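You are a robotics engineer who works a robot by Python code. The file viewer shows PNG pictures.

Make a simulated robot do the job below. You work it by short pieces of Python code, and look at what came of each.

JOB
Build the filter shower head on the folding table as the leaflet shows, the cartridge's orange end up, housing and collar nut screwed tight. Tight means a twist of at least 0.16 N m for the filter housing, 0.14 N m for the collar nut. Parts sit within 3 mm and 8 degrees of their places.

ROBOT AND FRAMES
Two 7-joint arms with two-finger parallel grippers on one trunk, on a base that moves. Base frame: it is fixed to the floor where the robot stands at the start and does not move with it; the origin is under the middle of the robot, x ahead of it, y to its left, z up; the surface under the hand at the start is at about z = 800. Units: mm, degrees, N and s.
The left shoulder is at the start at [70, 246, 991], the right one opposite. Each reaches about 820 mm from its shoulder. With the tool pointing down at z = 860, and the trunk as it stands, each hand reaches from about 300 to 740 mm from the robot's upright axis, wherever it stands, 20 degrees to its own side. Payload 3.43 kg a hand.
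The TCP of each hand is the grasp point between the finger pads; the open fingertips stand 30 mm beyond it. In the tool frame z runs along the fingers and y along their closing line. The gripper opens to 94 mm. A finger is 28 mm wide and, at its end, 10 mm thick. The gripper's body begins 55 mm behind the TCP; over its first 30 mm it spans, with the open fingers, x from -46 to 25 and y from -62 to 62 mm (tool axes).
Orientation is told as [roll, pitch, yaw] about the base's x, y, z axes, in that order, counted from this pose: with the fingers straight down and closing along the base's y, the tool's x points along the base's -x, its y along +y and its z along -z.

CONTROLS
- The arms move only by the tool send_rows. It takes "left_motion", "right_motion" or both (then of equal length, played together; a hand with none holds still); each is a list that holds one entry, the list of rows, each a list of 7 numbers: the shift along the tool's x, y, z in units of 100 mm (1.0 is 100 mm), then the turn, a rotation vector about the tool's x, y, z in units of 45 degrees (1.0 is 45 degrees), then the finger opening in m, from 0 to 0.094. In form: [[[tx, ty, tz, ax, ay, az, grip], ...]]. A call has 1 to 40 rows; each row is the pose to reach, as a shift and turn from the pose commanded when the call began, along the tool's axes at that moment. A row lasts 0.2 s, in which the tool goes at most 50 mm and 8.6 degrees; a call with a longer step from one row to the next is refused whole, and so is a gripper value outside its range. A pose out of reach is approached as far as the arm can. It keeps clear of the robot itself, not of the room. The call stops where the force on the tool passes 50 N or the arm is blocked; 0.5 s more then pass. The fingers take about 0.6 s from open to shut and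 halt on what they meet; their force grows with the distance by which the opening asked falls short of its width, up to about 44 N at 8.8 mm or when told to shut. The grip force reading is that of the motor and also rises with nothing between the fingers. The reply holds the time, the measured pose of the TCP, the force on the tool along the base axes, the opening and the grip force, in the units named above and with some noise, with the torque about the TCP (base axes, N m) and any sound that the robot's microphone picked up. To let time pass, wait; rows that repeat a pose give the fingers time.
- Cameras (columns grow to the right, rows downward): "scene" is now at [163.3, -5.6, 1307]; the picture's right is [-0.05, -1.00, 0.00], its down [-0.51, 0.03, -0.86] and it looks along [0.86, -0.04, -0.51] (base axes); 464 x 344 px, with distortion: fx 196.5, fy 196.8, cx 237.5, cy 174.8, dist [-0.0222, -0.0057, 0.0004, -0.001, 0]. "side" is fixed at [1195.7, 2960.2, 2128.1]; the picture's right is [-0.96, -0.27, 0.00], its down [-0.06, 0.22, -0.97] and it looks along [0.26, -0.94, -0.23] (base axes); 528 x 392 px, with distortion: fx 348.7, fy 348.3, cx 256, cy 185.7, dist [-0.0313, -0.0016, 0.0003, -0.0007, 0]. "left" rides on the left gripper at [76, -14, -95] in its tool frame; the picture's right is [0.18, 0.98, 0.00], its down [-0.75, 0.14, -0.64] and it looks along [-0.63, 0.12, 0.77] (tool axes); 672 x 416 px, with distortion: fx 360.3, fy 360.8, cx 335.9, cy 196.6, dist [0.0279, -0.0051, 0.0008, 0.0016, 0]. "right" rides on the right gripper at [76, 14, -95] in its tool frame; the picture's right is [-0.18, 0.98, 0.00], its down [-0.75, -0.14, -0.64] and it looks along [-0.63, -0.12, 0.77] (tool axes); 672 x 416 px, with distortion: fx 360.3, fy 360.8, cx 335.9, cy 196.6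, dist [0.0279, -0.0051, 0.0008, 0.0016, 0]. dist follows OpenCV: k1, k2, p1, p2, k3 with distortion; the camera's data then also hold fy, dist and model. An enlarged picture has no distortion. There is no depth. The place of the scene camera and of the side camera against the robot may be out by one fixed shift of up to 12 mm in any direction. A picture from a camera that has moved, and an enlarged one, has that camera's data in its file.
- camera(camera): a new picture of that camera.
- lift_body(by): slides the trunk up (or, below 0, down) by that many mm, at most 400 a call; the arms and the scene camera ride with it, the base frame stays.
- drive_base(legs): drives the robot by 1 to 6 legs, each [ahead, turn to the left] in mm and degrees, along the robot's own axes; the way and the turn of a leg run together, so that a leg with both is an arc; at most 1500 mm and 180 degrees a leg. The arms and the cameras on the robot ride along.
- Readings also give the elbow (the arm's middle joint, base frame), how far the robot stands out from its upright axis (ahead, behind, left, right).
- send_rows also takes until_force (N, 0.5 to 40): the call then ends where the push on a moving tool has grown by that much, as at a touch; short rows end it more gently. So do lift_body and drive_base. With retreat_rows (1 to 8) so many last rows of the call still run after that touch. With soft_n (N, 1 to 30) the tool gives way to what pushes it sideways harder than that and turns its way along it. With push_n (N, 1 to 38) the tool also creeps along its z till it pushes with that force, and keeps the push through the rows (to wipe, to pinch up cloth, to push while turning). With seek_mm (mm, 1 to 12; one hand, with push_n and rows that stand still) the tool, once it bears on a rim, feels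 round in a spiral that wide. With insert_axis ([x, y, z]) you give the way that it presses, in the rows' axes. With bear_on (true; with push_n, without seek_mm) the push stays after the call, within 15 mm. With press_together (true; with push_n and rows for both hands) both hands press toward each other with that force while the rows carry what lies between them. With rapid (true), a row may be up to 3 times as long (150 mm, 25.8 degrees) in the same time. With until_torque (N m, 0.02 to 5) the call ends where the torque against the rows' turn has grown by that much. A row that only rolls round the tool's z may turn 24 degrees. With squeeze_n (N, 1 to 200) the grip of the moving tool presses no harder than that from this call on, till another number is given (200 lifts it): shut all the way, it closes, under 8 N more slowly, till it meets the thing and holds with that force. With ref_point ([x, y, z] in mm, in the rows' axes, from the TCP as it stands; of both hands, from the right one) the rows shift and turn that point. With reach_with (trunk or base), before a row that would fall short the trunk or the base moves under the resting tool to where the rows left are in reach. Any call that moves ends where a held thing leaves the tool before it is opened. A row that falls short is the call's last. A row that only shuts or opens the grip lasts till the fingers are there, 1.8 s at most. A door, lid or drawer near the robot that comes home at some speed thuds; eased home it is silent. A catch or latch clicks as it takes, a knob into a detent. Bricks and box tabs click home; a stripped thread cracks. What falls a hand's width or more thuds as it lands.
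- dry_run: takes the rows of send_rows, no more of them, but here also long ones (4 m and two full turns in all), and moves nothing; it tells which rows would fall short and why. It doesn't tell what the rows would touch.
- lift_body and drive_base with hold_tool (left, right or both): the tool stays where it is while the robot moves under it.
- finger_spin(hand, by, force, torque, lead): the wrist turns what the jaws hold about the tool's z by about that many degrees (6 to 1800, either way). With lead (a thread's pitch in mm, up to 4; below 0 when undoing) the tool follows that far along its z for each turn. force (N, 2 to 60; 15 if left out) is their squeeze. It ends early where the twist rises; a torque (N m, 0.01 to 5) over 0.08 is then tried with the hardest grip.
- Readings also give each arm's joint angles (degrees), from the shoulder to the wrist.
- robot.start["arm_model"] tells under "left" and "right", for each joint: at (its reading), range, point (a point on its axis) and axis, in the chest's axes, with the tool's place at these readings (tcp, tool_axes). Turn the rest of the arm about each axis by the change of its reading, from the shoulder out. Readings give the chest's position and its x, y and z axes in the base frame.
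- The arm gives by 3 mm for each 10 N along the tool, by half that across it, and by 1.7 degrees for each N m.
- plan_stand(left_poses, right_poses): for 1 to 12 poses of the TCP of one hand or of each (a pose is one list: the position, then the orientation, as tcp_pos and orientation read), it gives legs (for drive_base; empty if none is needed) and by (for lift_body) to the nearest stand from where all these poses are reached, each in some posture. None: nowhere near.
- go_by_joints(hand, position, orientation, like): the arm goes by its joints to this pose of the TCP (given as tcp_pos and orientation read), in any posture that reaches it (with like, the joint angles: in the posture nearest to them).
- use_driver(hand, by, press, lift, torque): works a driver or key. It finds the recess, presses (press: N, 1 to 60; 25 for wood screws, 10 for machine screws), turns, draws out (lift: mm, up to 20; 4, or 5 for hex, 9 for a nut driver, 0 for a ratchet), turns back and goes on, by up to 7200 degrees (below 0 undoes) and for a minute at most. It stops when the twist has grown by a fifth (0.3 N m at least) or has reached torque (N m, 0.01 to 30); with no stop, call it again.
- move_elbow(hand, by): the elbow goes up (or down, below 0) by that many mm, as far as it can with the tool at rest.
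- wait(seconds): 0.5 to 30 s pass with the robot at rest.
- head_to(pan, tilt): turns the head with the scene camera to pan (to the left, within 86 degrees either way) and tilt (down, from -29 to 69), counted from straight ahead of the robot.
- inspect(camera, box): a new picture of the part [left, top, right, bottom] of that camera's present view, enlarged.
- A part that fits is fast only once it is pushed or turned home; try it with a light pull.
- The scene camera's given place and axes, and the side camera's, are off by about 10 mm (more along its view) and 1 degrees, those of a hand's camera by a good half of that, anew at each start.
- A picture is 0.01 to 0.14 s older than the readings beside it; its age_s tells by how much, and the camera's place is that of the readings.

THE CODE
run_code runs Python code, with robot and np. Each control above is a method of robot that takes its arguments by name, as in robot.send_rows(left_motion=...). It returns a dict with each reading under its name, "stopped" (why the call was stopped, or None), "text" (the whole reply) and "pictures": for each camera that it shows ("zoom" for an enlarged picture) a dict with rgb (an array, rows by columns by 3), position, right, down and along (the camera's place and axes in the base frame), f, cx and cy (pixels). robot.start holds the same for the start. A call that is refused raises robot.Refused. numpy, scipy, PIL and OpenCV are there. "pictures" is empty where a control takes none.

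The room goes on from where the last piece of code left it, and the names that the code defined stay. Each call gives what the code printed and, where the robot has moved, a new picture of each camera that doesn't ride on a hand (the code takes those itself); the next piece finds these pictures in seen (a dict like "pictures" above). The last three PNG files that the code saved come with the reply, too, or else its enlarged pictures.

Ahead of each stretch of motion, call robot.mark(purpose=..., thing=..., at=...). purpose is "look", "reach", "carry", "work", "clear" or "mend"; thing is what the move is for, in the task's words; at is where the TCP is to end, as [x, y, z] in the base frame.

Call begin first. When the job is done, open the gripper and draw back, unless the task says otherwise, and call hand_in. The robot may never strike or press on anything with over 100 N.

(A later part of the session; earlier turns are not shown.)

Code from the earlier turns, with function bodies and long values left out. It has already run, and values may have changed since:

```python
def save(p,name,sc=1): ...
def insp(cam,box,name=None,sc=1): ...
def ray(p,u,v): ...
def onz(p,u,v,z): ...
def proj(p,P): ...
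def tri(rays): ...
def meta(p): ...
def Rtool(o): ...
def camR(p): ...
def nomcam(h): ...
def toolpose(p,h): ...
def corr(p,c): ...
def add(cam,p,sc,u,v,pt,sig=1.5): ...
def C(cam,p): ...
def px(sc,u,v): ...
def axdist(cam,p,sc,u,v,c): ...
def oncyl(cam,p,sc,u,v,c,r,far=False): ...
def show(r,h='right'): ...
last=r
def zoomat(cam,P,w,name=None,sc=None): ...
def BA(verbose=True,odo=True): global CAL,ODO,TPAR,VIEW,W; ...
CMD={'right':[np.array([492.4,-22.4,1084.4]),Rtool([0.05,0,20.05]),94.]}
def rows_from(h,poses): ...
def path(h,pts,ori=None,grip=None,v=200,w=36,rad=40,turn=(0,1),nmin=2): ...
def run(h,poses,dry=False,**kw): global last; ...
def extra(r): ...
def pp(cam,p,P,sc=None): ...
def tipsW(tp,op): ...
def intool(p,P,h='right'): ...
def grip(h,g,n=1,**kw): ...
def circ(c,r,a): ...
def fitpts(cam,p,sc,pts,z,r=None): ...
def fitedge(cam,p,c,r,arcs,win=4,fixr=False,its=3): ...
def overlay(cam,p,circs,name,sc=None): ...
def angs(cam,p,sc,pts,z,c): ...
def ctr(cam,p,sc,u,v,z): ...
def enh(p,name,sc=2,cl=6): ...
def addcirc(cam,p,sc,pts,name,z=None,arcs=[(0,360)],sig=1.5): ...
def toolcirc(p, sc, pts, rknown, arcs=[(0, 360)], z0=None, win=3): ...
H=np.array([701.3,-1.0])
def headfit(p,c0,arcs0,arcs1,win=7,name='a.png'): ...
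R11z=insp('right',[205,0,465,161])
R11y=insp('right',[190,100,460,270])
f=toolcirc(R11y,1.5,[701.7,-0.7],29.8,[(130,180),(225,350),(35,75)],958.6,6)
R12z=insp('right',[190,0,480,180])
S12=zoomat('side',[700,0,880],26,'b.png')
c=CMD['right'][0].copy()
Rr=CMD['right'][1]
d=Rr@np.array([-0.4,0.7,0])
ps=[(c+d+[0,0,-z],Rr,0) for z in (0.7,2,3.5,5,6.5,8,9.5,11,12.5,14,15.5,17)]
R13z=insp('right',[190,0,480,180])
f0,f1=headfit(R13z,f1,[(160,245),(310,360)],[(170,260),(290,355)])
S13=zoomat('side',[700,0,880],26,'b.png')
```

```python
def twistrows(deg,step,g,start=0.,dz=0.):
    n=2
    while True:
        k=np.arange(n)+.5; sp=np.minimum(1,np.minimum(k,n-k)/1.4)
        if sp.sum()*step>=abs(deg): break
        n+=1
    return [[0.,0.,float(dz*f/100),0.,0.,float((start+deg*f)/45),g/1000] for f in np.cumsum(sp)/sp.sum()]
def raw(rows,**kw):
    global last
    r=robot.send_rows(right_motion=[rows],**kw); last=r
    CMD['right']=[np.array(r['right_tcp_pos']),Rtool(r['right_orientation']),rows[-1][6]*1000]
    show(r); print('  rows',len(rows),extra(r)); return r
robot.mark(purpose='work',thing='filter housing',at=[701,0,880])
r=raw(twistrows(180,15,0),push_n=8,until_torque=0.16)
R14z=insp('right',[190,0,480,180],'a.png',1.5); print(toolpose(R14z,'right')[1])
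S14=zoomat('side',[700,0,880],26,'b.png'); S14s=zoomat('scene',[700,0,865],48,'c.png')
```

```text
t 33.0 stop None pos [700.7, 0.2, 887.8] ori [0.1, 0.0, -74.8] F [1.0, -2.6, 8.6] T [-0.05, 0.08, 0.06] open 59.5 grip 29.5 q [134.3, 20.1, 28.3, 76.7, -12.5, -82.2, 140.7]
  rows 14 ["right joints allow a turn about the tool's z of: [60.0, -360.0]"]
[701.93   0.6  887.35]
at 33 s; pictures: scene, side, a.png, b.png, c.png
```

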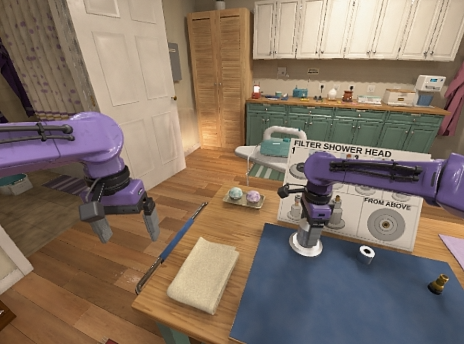

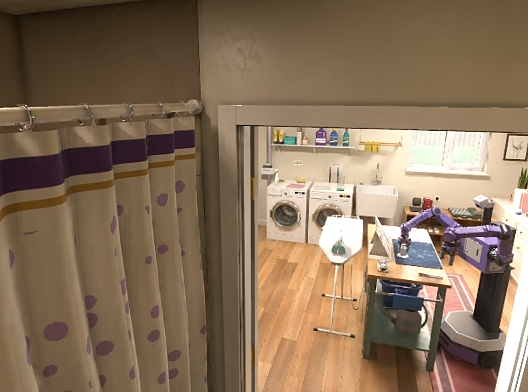

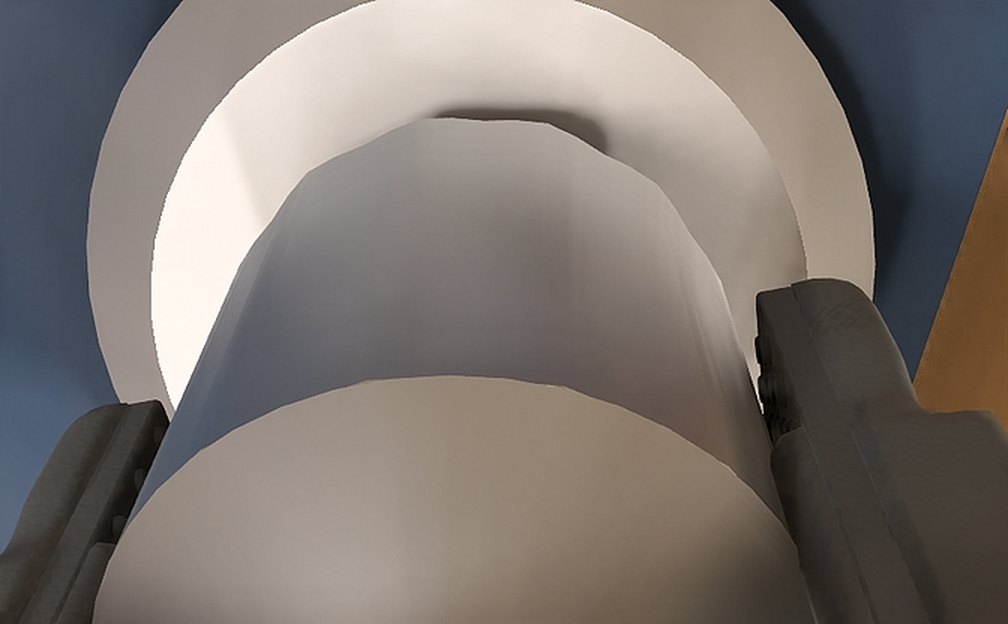

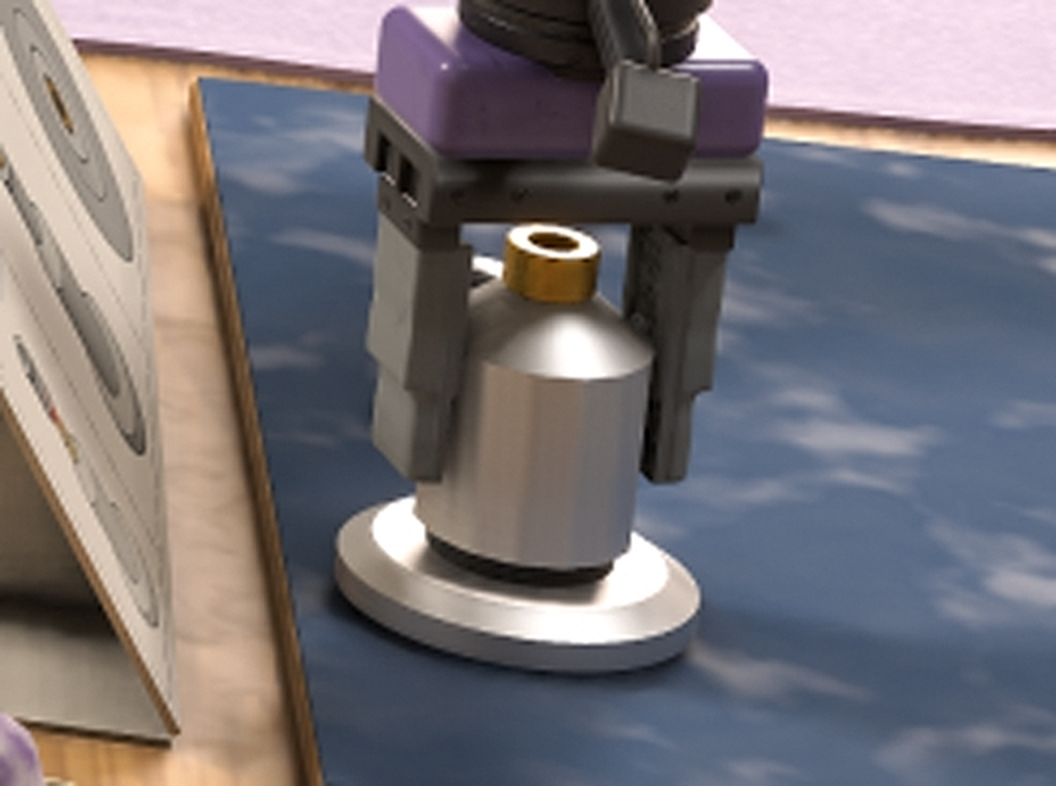

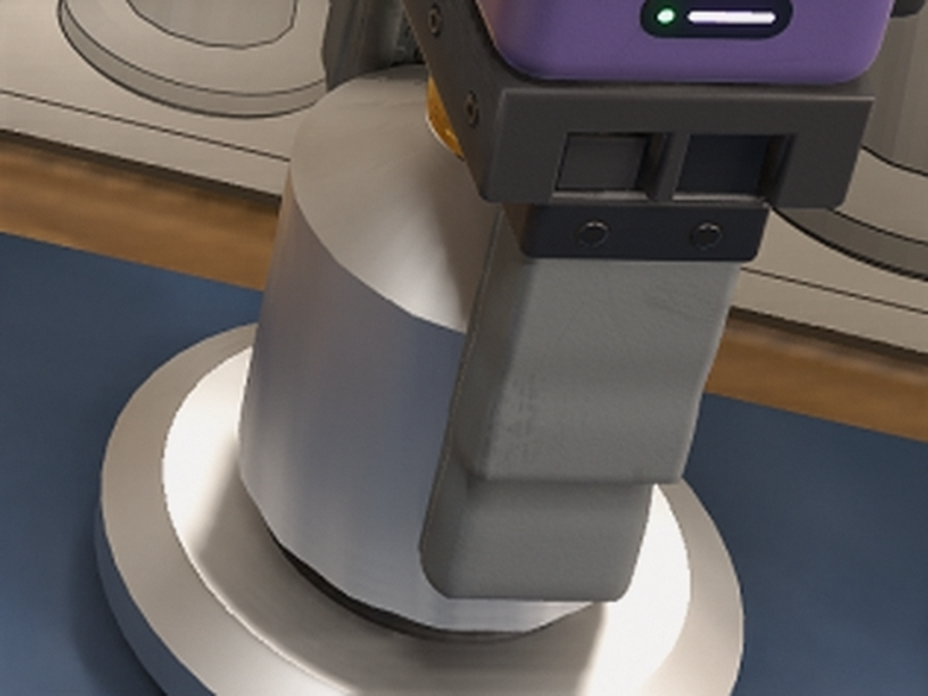

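```python
def relarcs(p,arcs):
    Rt,t=toolpose(p,'right'); a=np.degrees(np.arctan2(Rt[1,0],Rt[0,0])); return [(a+x,a+y) for x,y in arcs]
def gapfit(p,name=None):
    Rt,t=toolpose(p,'right')
    f1=toolcirc(p,1.5,t[:2],39.85,relarcs(p,[(-115,-25),(5,70)]),828.9,8)
    if name: overlay('right',p,[f1],name)
    return f1
gapfit(R13z); gapfit(R14z)
def brass(S,box=(235,95,320,175)):
    im=np.array(S['rgb'],float)[box[1]:box[3],box[0]:box[2]]; w=np.clip((im[...,0]-im[...,2])/(im[...,0]+20)-.3,0,.3)
    col=w[:,25:55].mean(1); i=np.where(col>.15)[0].max(); return round(float(box[1]+i+(col[i]-.15)/(col[i]-col[i+1])),2)
print(brass(S12),brass(S13),brass(S14),'px per mm',(pp('side',S14,[701,0,900],1)-pp('side',S14,[701,0,901],1))[0])
def back(deg,g,up=2.5):
    rows=[[0,0,-up/100,0,0,0,g/1000]]*2+[[0,0,-up/100]+x[3:] for x in twistrows(-deg,23.5,g)]
    return raw(rows)
r=back(257.1,72)
def housfit(z):
    p=insp('right',[190,100,460,270]); Rt,t=toolpose(p,'right'); print(t)
    f=toolcirc(p,1.5,t[:2],29.85,relarcs(p,[(-150,-100),(-60,60),(105,140)]),z,14); overlay('right',p,[f],'a.png')
    q=C('right',p); P=q['position']+(f[:3]-q['position'])*29.85/f[3]; return Rt.T@(P-t)
off=housfit(897.7); print(off)
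S15=zoomat('side',[700,0,880],26,'b.png'); print(brass(S15))
```

```text
fit [701.41  -0.9  828.9   40.26   0.03  67.  ] | at z: tool [ 0.19 -0.31 59.86] | by size: [701.42  -1.59 830.39] tool [ 0.86 -0.14 58.37]
fit [701.63   0.72 828.9   40.27   0.03  68.  ] | at z: tool [ 0.17 -0.32 58.45] | by size: [701.62   1.43 830.42] tool [ 0.86 -0.14 56.93]
135.21 148.5 151.17 px per mm [-0.17  1.6 ]
t 36.5 stop None pos [701.5, 0.1, 884.7] ori [-0.3, -0.2, -177.7] F [-0.8, 0.6, 0.1] T [-0.02, 0.02, 0.01] open 72.3 grip 0.1 q [102.8, 39.3, 83.6, 76.8, -42.4, -114.9, -87.0]
  rows 15 ["right joints allow a turn about the tool's z of: [320.0, -110.0]"]
[701.97  -0.58 885.86]
fit [701.05  -0.16 897.7   29.74   0.02  98.  ] | at z: tool [ -0.92  -0.54 -11.83] | by size: [700.81  -0.11 897.43] tool [ -1.16  -0.6  -11.57]
[ -1.16  -0.6  -11.57]
Traceback (most recent call last):
  File "code36", line 22, in <module>
    S15=zoomat('side',[700,0,880],26,'b.png'); print(brass(S15))
                                                     ~~~~~^^^^^
  File "code36", line 11, in brass
    col=w[:,25:55].mean(1); i=np.where(col>.15)[0].max(); return round(float(box[1]+i+(col[i]-.15)/(col[i]-col[i+1])),2)
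                              ~~~~~~~~~~~~~~~~~~~~~~~~^^
ValueError: zero-size array to reduction operation maximum which has no identity
at 37 s; pictures: scene, side, a.png, b.png
```

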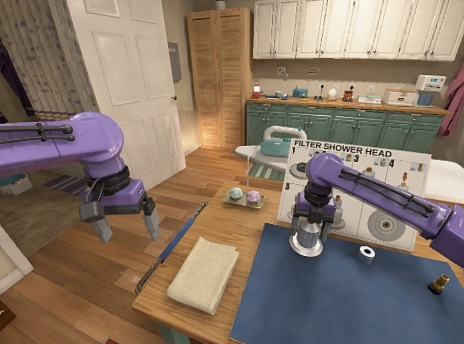

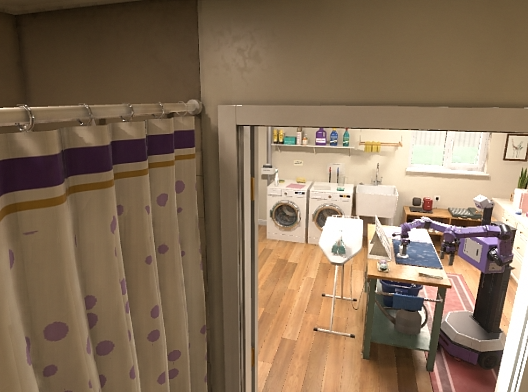

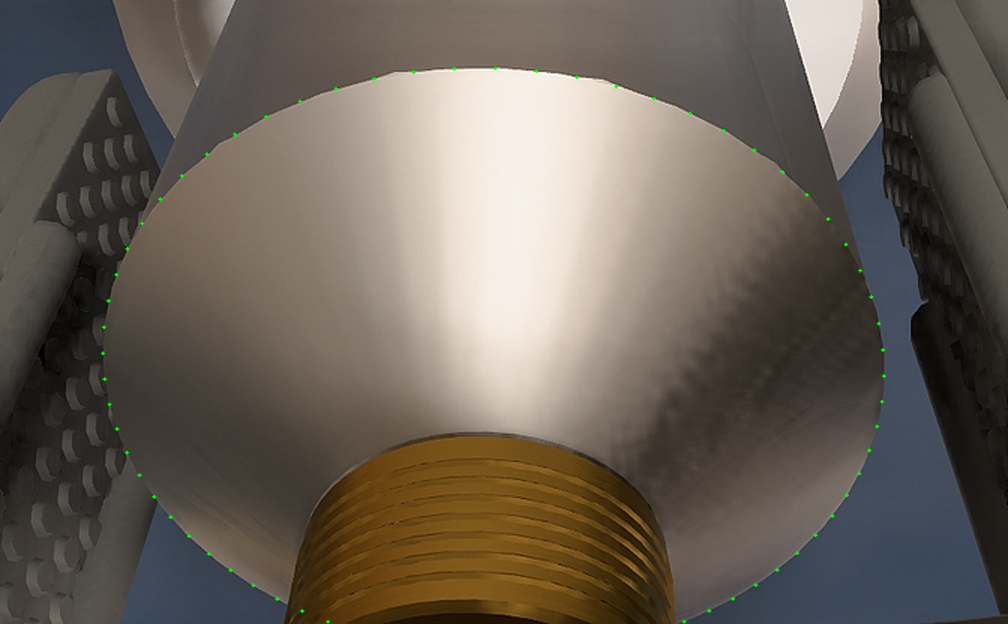

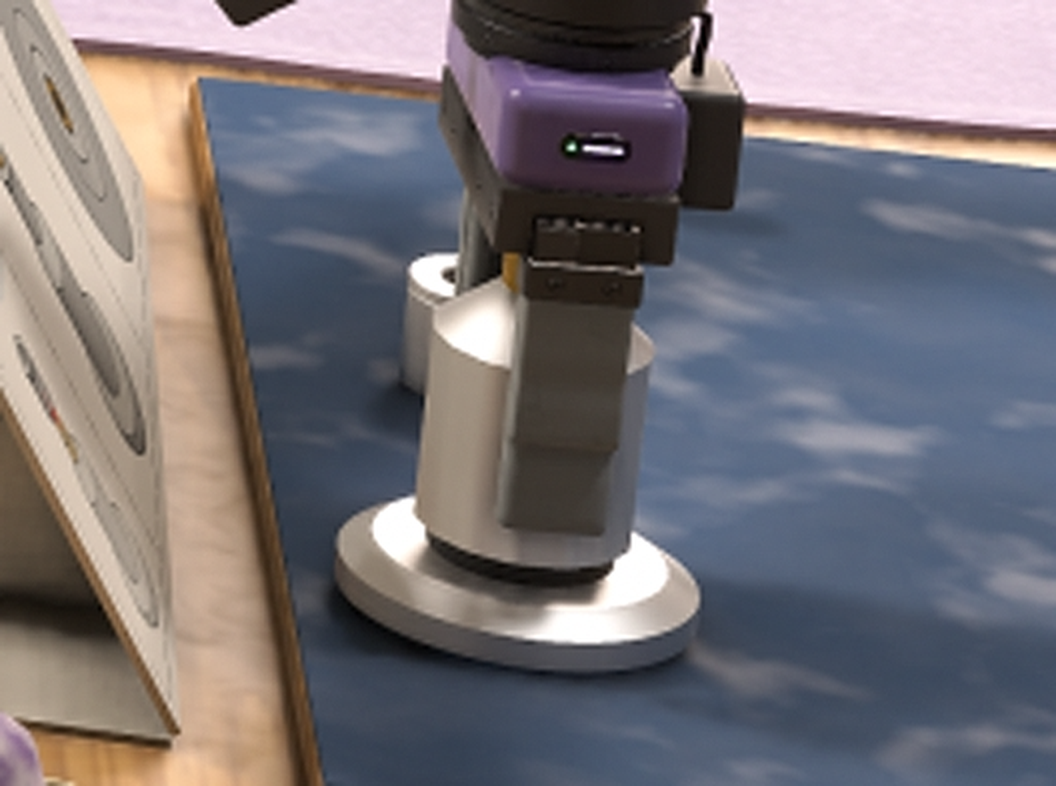

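```python
def close(off,gmid,sq,ctr=(0.2,-0.1),dz=0.):
    d=[float(off[0]-ctr[0])/100,float(off[1]-ctr[1])/100,dz/100,0,0,0]
    return raw([d+[gmid/1000]]+[d+[0]]*3,squeeze_n=sq)
r=close(off,66,30,dz=-1)
def state():
    p=insp('right',[190,0,480,180]); Rt,t=toolpose(p,'right'); q=C('right',p)
    f=fitedge('right',p,[t[0],t[1],829.5],40,relarcs(p,[(-115,-25),(5,70)]),8); a=Rt.T@(q['position']+(f[:3]-q['position'])*39.85/f[3]-t)
    p2=insp('right',[190,100,460,270]); g=fitedge('right',p2,[t[0],t[1],t[2]+10.5],29.85,relarcs(p2,[(-150,-100),(-60,60),(105,140)]),14); b=Rt.T@(q['position']+(g[:3]-q['position'])*29.85/g[3]-t)
    print('tcp',t,'flat',a,f[4:],'shoulder',b,g[4:],'shoulder above flat',round(a[2]-b[2],2)); overlay('right',p,[f],'a.png')
    zoomat('side',[700,0,880],26,'b.png'); zoomat('scene',[700,0,860],48,'c.png')
state()
r=raw(twistrows(257.1,17,0),push_n=8,until_torque=0.16)
state()
```

```text
t 38.0 stop None pos [700.5, 0.8, 886.2] ori [-0.4, -0.2, -177.7] F [0.4, -1.3, 0.2] T [0.0, 0.03, -0.02] open 59.0 grip 25.8 q [103.0, 39.4, 83.5, 77.1, -42.2, -114.9, -86.7]
  rows 4 ["right joints allow a turn about the tool's z of: [320.0, -110.0]"]
tcp [701.8    1.08 885.85] flat [ 0.47  0.37 56.27] [ 0.1 72. ] shoulder [  0.01  -0.15 -10.73] [ 0.03 99.  ] shoulder above flat 67.0
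t 41.9 stop None pos [700.0, 0.4, 883.5] ori [-0.2, -0.2, -74.8] F [2.0, -2.1, 8.2] T [-0.3, 0.3, 0.05] open 58.9 grip 25.4 q [138.3, 9.6, 14.6, 76.8, 2.8, -76.6, 129.4]
  rows 17 ["right joints allow a turn about the tool's z of: [60.0, -360.0]"]
tcp [699.54   0.12 884.05] flat [ 0.53  0.25 54.83] [ 0.04 70.  ] shoulder [ -0.07  -0.12 -10.65] [  0.04 101.  ] shoulder above flat 65.48
at 42 s; pictures: scene, side, a.png, b.png, c.png
```

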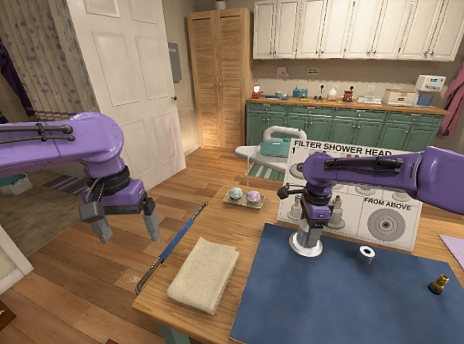

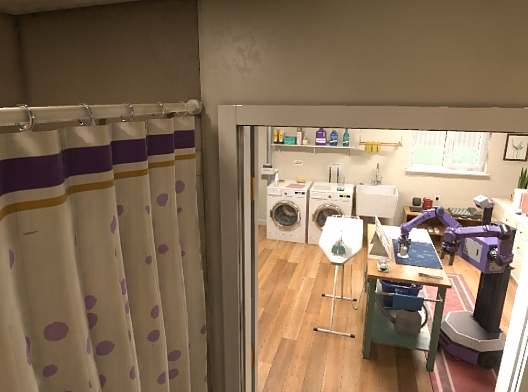

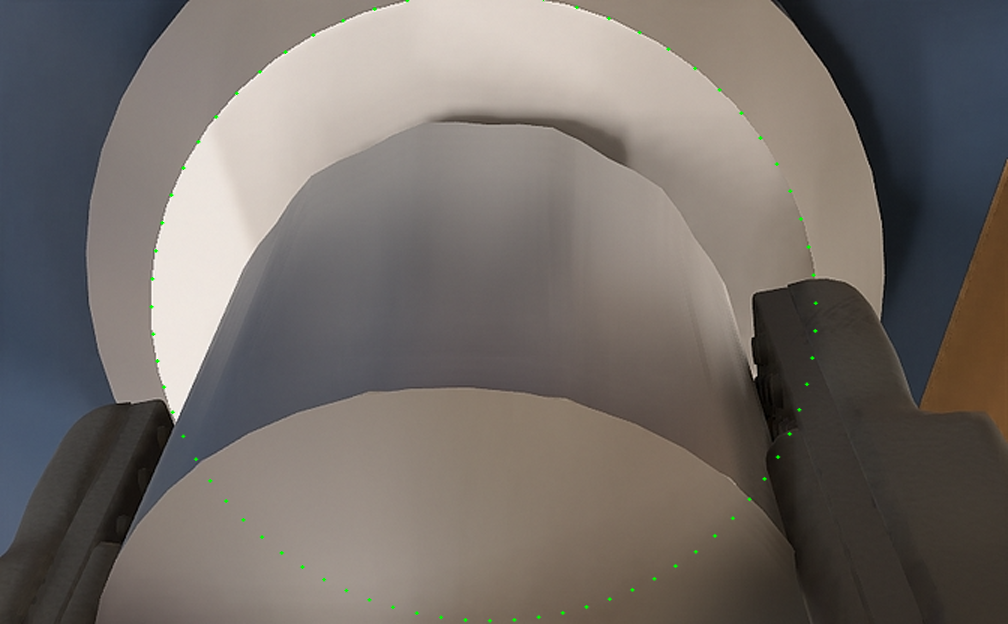

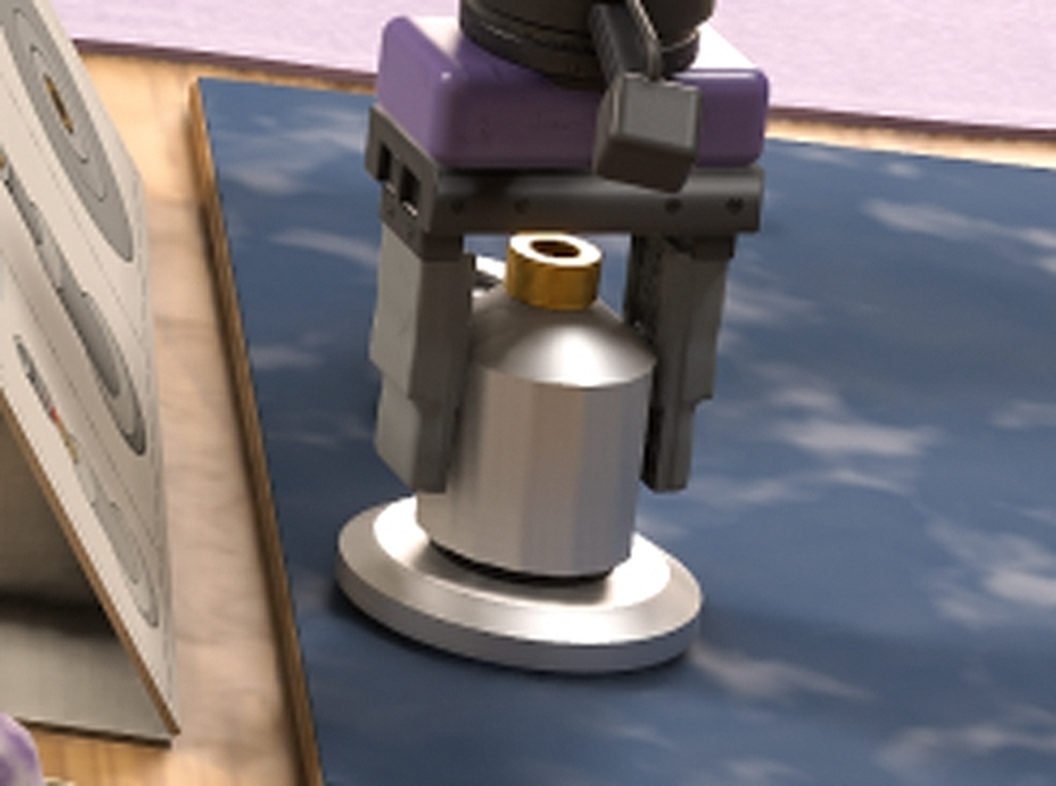

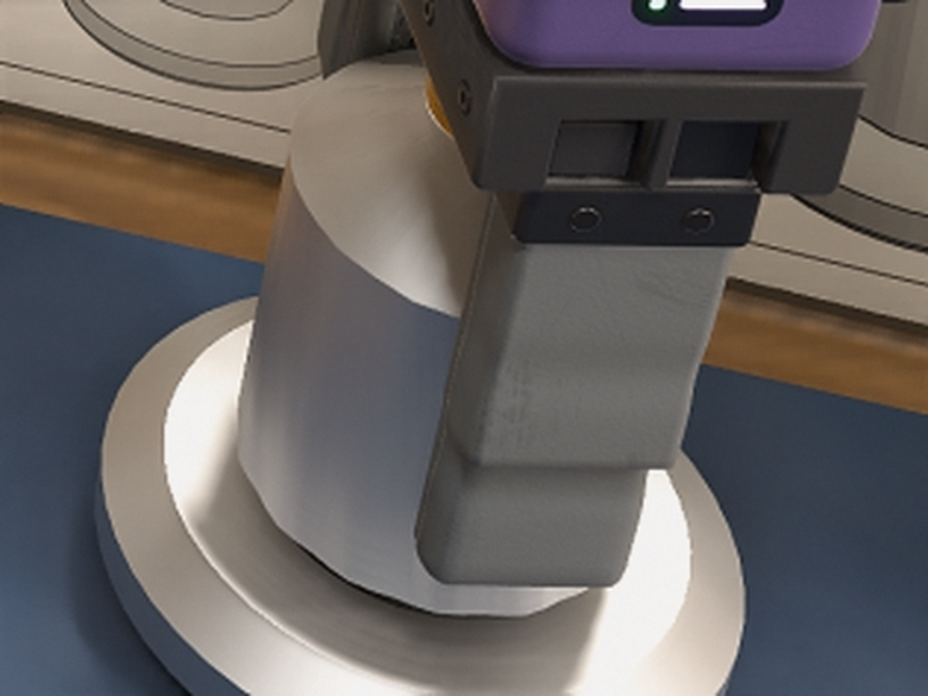

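```python
def close(off,gmid,sq,ctr=(0.2,-0.1),dz=0.,tilt=(0,0),dyaw=0.):
    w=CMD['right'][1].T@np.array([tilt[0],tilt[1],dyaw])/45
    d=[float(off[0]-ctr[0])/100,float(off[1]-ctr[1])/100,float(dz)/100]+[float(a) for a in w]
    return raw([d+[gmid/1000]]+[d+[0]]*3,squeeze_n=sq)
def tiltof(r):
    z=Rtool(r['right_orientation'])[:,2]; return np.degrees(np.cross(z,[0,0,-1]))[:2]
print('tilt correction now',tiltof(last))
r=back(257.1,72,up=3.2); off=housfit(895.3); tl_=tiltof(r); print(off,tl_)
```

```text
tilt correction now [ 0.25 -0.14]
t 45.3 stop None pos [699.7, 0.8, 883.1] ori [0.0, -0.3, -177.7] F [0.3, 0.0, 0.3] T [0.0, 0.01, 0.02] open 71.7 grip 0.0 q [110.6, 37.7, 71.4, 76.9, -38.6, -107.3, -91.8]
  rows 15 ["right joints allow a turn about the tool's z of: [320.0, -110.0]"]
[700.95   0.44 882.82]
fit [700.87   0.   895.3   29.59   0.03 100.  ] | at z: tool [ -0.11   0.43 -12.48] | by size: [700.29   0.12 894.65] tool [ -0.69   0.29 -11.83]
[ -0.69   0.29 -11.83] [ 0.01 -0.3 ]
at 45 s; pictures: scene, side, a.png
```

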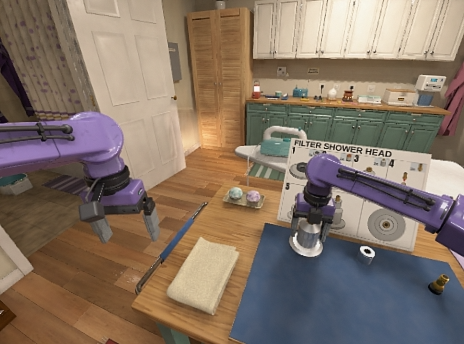

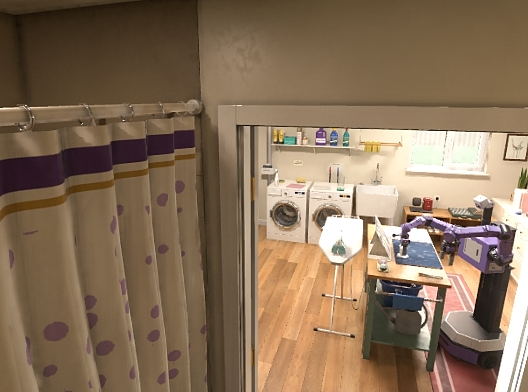

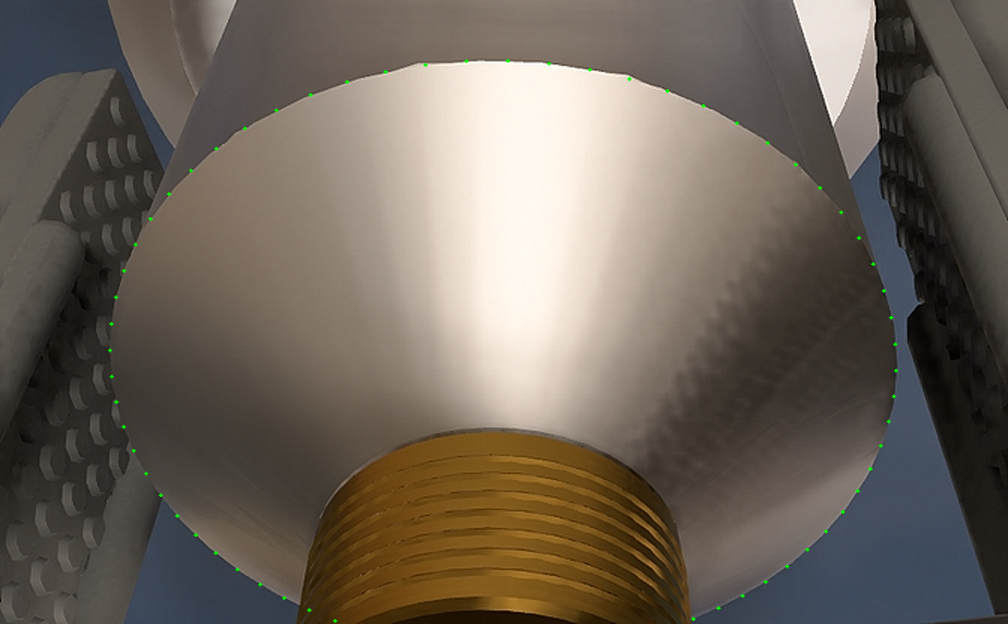

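```python
r=close(off,66,30,dz=-1,tilt=(0.05,-0.22))
r=raw(twistrows(257.1,16,0),push_n=8,until_torque=0.16)
state()
```

```text
t 46.5 stop None pos [698.7, -0.4, 884.4] ori [-0.1, 0.3, -177.7] F [-0.1, -0.5, 0.2] T [0.0, 0.0, -0.01] open 59.4 grip 26.9 q [110.8, 38.2, 71.3, 77.8, -39.3, -106.7, -91.7]
  rows 4 ["right joints allow a turn about the tool's z of: [320.0, -110.0]"]
t 50.6 stop None pos [698.7, -0.4, 882.3] ori [0.0, 0.0, -74.8] F [0.0, -0.9, 10.0] T [-0.04, 0.14, 0.02] open 59.4 grip 26.2 q [139.6, 2.5, 6.1, 77.3, 14.0, -73.8, 121.4]
  rows 18 ["right joints allow a turn about the tool's z of: [60.0, -360.0]"]
tcp [700.36  -0.02 880.27] flat [ 0.61 -0.08 51.55] [ 0.03 71.  ] shoulder [  0.28  -0.07 -11.5 ] [  0.03 101.  ] shoulder above flat 63.05
at 51 s; pictures: scene, side, a.png, b.png, c.png
```

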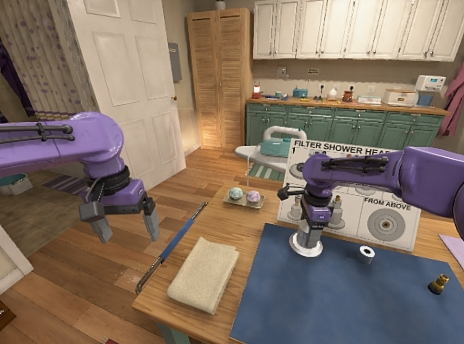

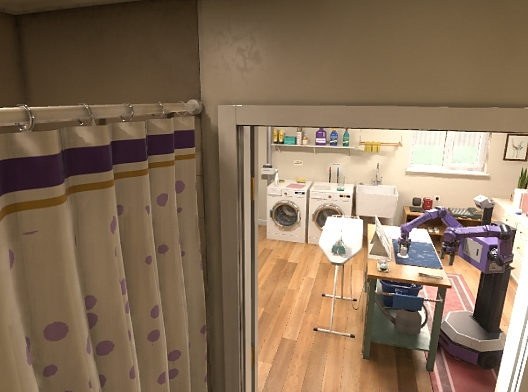

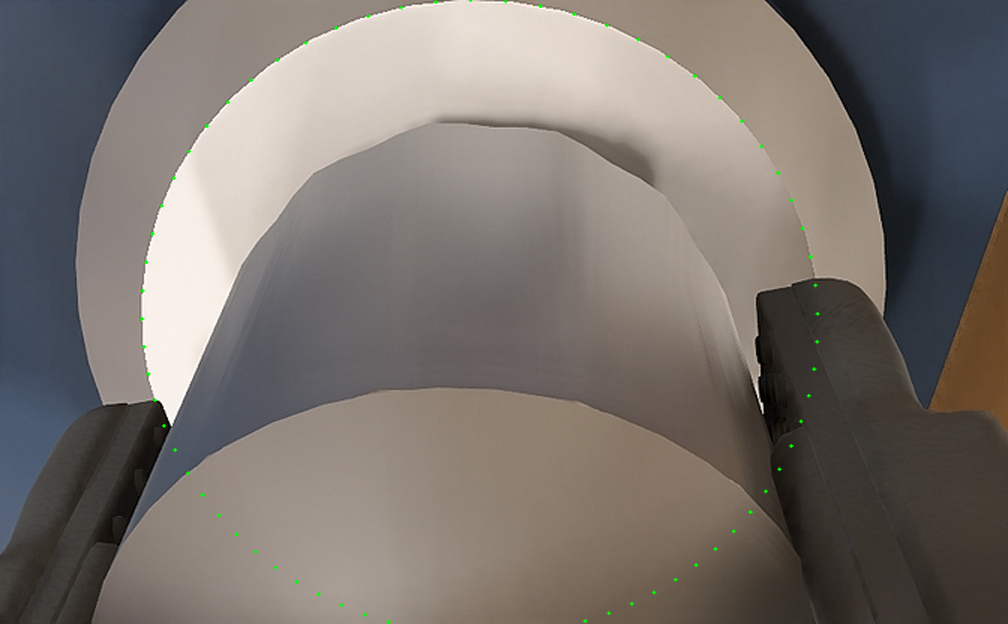

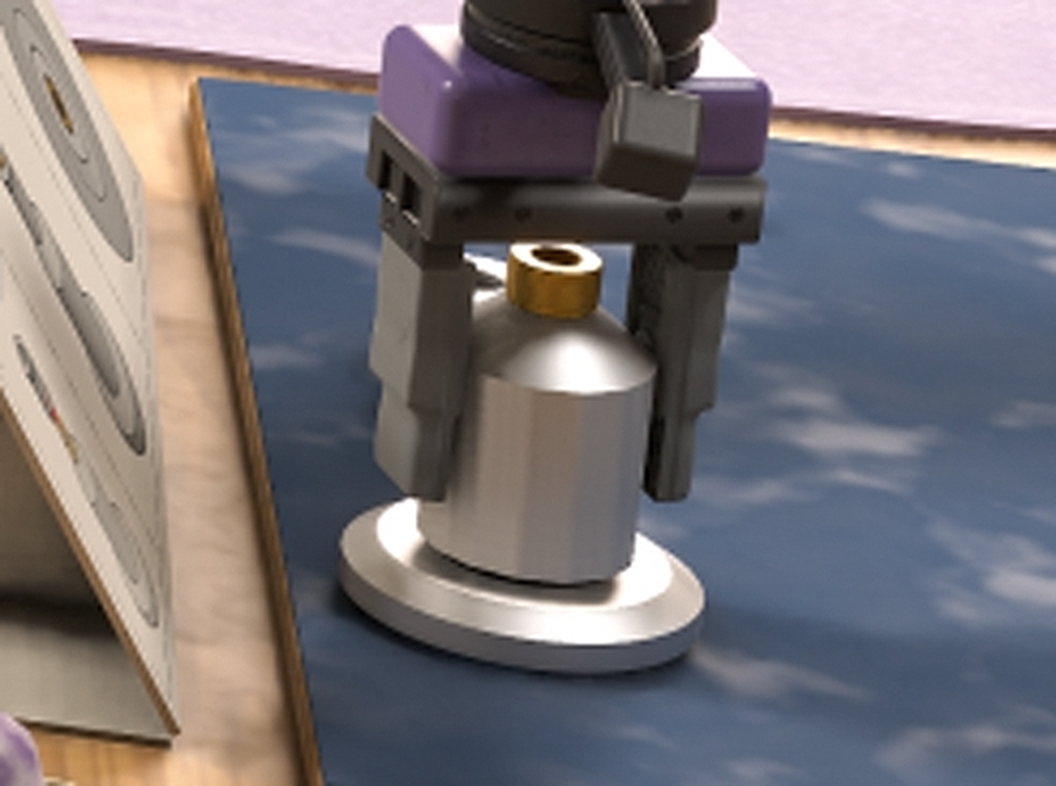

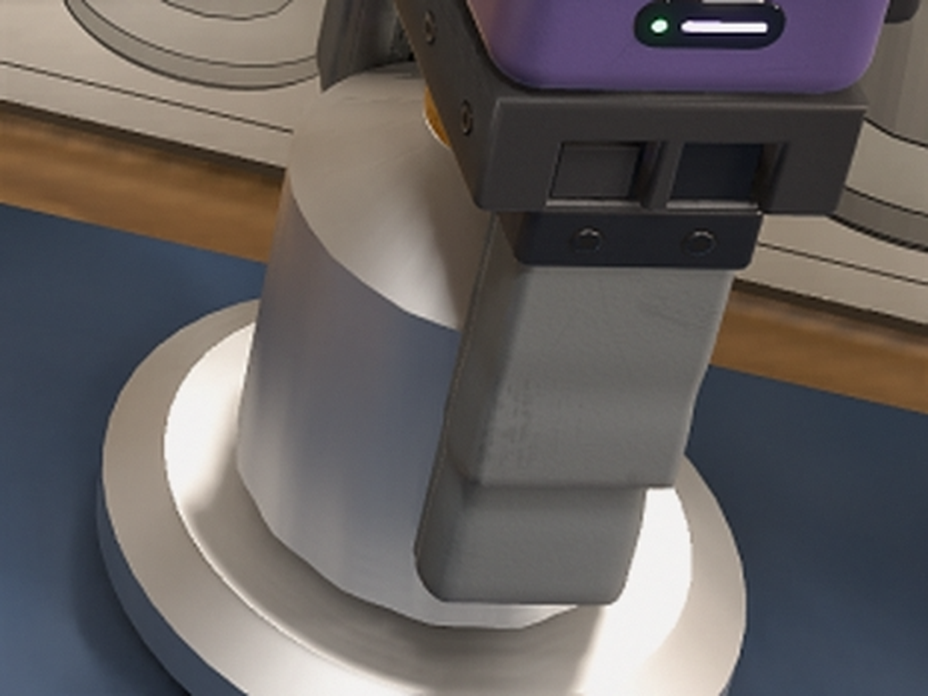

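```python
r=back(282.9,72,up=3.8); off=housfit(892.6); print(off,tiltof(r))
assert np.hypot(off[0],off[1])<3
r=close(off,66,30,dz=float(np.clip(off[2]+11,-2,2)))
r=raw(twistrows(257.1,10,0),push_n=10,until_torque=0.15)
state()
```

```text
t 54.3 stop None pos [698.7, -0.3, 882.4] ori [-0.2, 0.2, -151.8] F [0.2, 0.6, -0.2] T [0.01, -0.02, -0.01] open 72.4 grip 0.1 q [113.4, 37.5, 67.0, 77.8, -37.7, -103.7, -119.7]
  rows 16 ["right joints allow a turn about the tool's z of: [350.0, -90.0]"]
[700.41  -0.16 881.19]
fit [700.34   0.11 892.6   29.85   0.02 101.  ] | at z: tool [  0.11  -0.32 -11.41] | by size: [700.34   0.11 892.59] tool [  0.1   -0.32 -11.4 ]
[  0.1   -0.32 -11.4 ] [-0.27  0.08]
t 55.6 stop None pos [698.5, -0.4, 882.4] ori [-0.2, 0.1, -151.8] F [0.9, 0.5, 0.5] T [-0.04, 0.09, -0.01] open 58.7 grip 27.4 q [113.4, 37.4, 66.9, 77.8, -37.5, -103.8, -119.7]
  rows 4 ["right joints allow a turn about the tool's z of: [350.0, -90.0]"]
t 61.4 stop None pos [698.5, -0.3, 878.8] ori [-0.1, -0.1, -48.8] F [1.7, 0.2, 10.1] T [-0.09, 0.19, 0.0] open 58.7 grip 27.6 q [139.6, 0.6, 4.0, 77.5, 16.9, -73.4, 93.5]
  rows 27 ["right joints allow a turn about the tool's z of: [90.0, -340.0]"]
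tcp [699.65   0.06 879.41] flat [ 0.4   0.09 49.48] [ 0.03 68.  ] shoulder [  0.08  -0.07 -11.49] [  0.04 100.  ] shoulder above flat 60.98
at 61 s; pictures: scene, side, a.png, b.png, c.png
```

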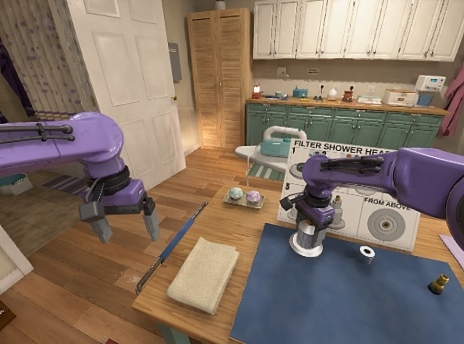

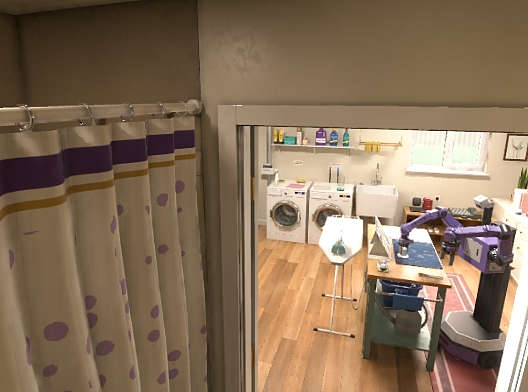

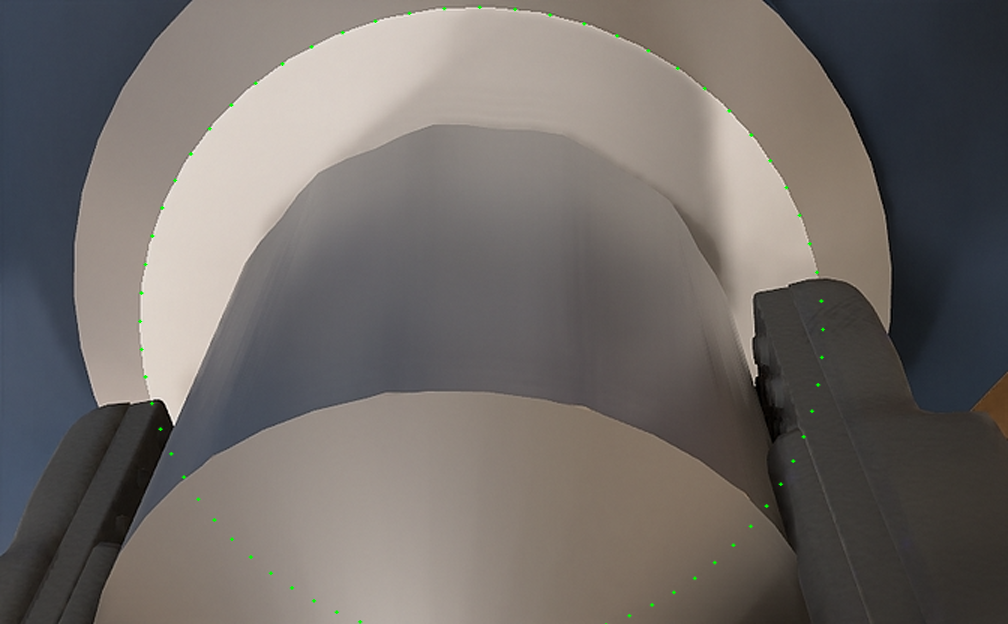

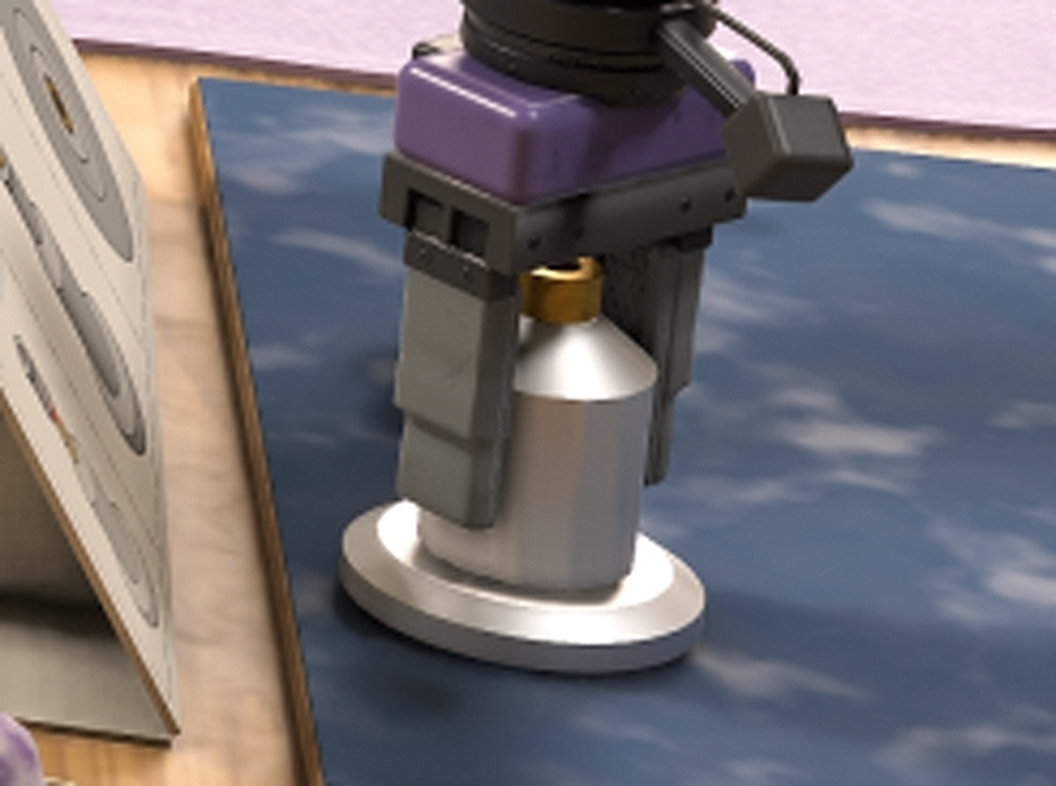

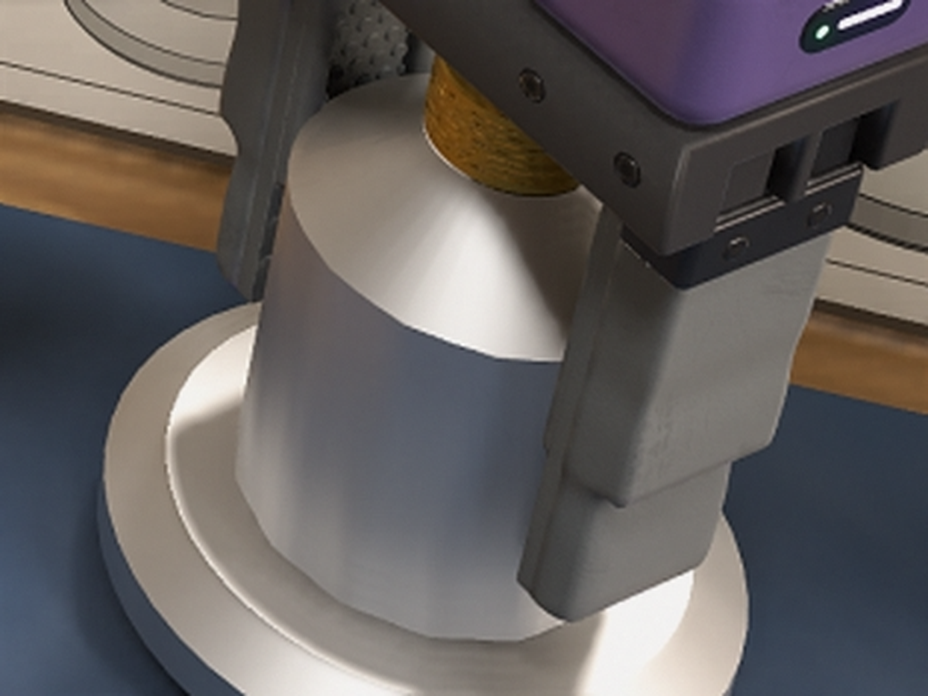

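```python
r=back(180,72,up=3.8); off=housfit(890.5); print(off,tiltof(r))
assert np.hypot(off[0],off[1])<3
r=close(off,66,40,dz=float(np.clip(off[2]+11,-2,2)))
r=raw(twistrows(180,6,0),push_n=16,until_torque=0.2)
state()
```

```text
t 64.2 stop None pos [698.5, -0.8, 879.2] ori [-0.4, -0.1, 131.0] F [-0.7, -0.1, 0.7] T [-0.01, -0.02, -0.01] open 71.8 grip 0.1 q [127.4, 29.3, 42.8, 78.3, -25.8, -88.4, -55.1]
  rows 11 ["right joints allow a turn about the tool's z of: [270.0, -170.0]"]
[699.61  -0.12 878.19]
fit [700.07   0.7  890.5   29.96   0.03  99.  ] | at z: tool [ -0.36  -0.95 -12.3 ] | by size: [700.18   0.47 890.77] tool [ -0.11  -0.88 -12.58]
[ -0.11  -0.88 -12.58] [-0.34  0.24]
t 65.9 stop None pos [699.1, 0.6, 879.9] ori [0.0, -0.1, 131.0] F [0.1, 1.2, -0.2] T [0.01, 0.01, 0.03] open 58.6 grip 43.7 q [127.4, 29.0, 42.7, 78.0, -25.3, -88.8, -55.1]
  rows 4 ["right joints allow a turn about the tool's z of: [270.0, -170.0]"]
t 70.8 stop stopped in row 22 (right hand): the torque grew by the amount asked; the commanded pose is now the measured one pos [699.8, 0.5, 877.0] ori [0.0, -0.1, 15.1] F [-0.3, 0.0, 0.3] T [0.0, 0.06, -0.1] open 58.6 grip 44.0 q [138.1, 9.4, 14.2, 77.7, 2.4, -74.6, 38.9]
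  rows 32 ["right joints allow a turn about the tool's z of: [150.0, -250.0]", 'stopped in row 22 (right hand): the torque grew by the amount asked; the commanded pose is now the measured one']
tcp [700.3    0.48 876.16] flat [ 0.43  0.04 46.76] [ 0.04 71.  ] shoulder [ -0.03  -0.06 -12.73] [ 0.03 98.  ] shoulder above flat 59.49
at 71 s; pictures: scene, side, a.png, b.png, c.png
```

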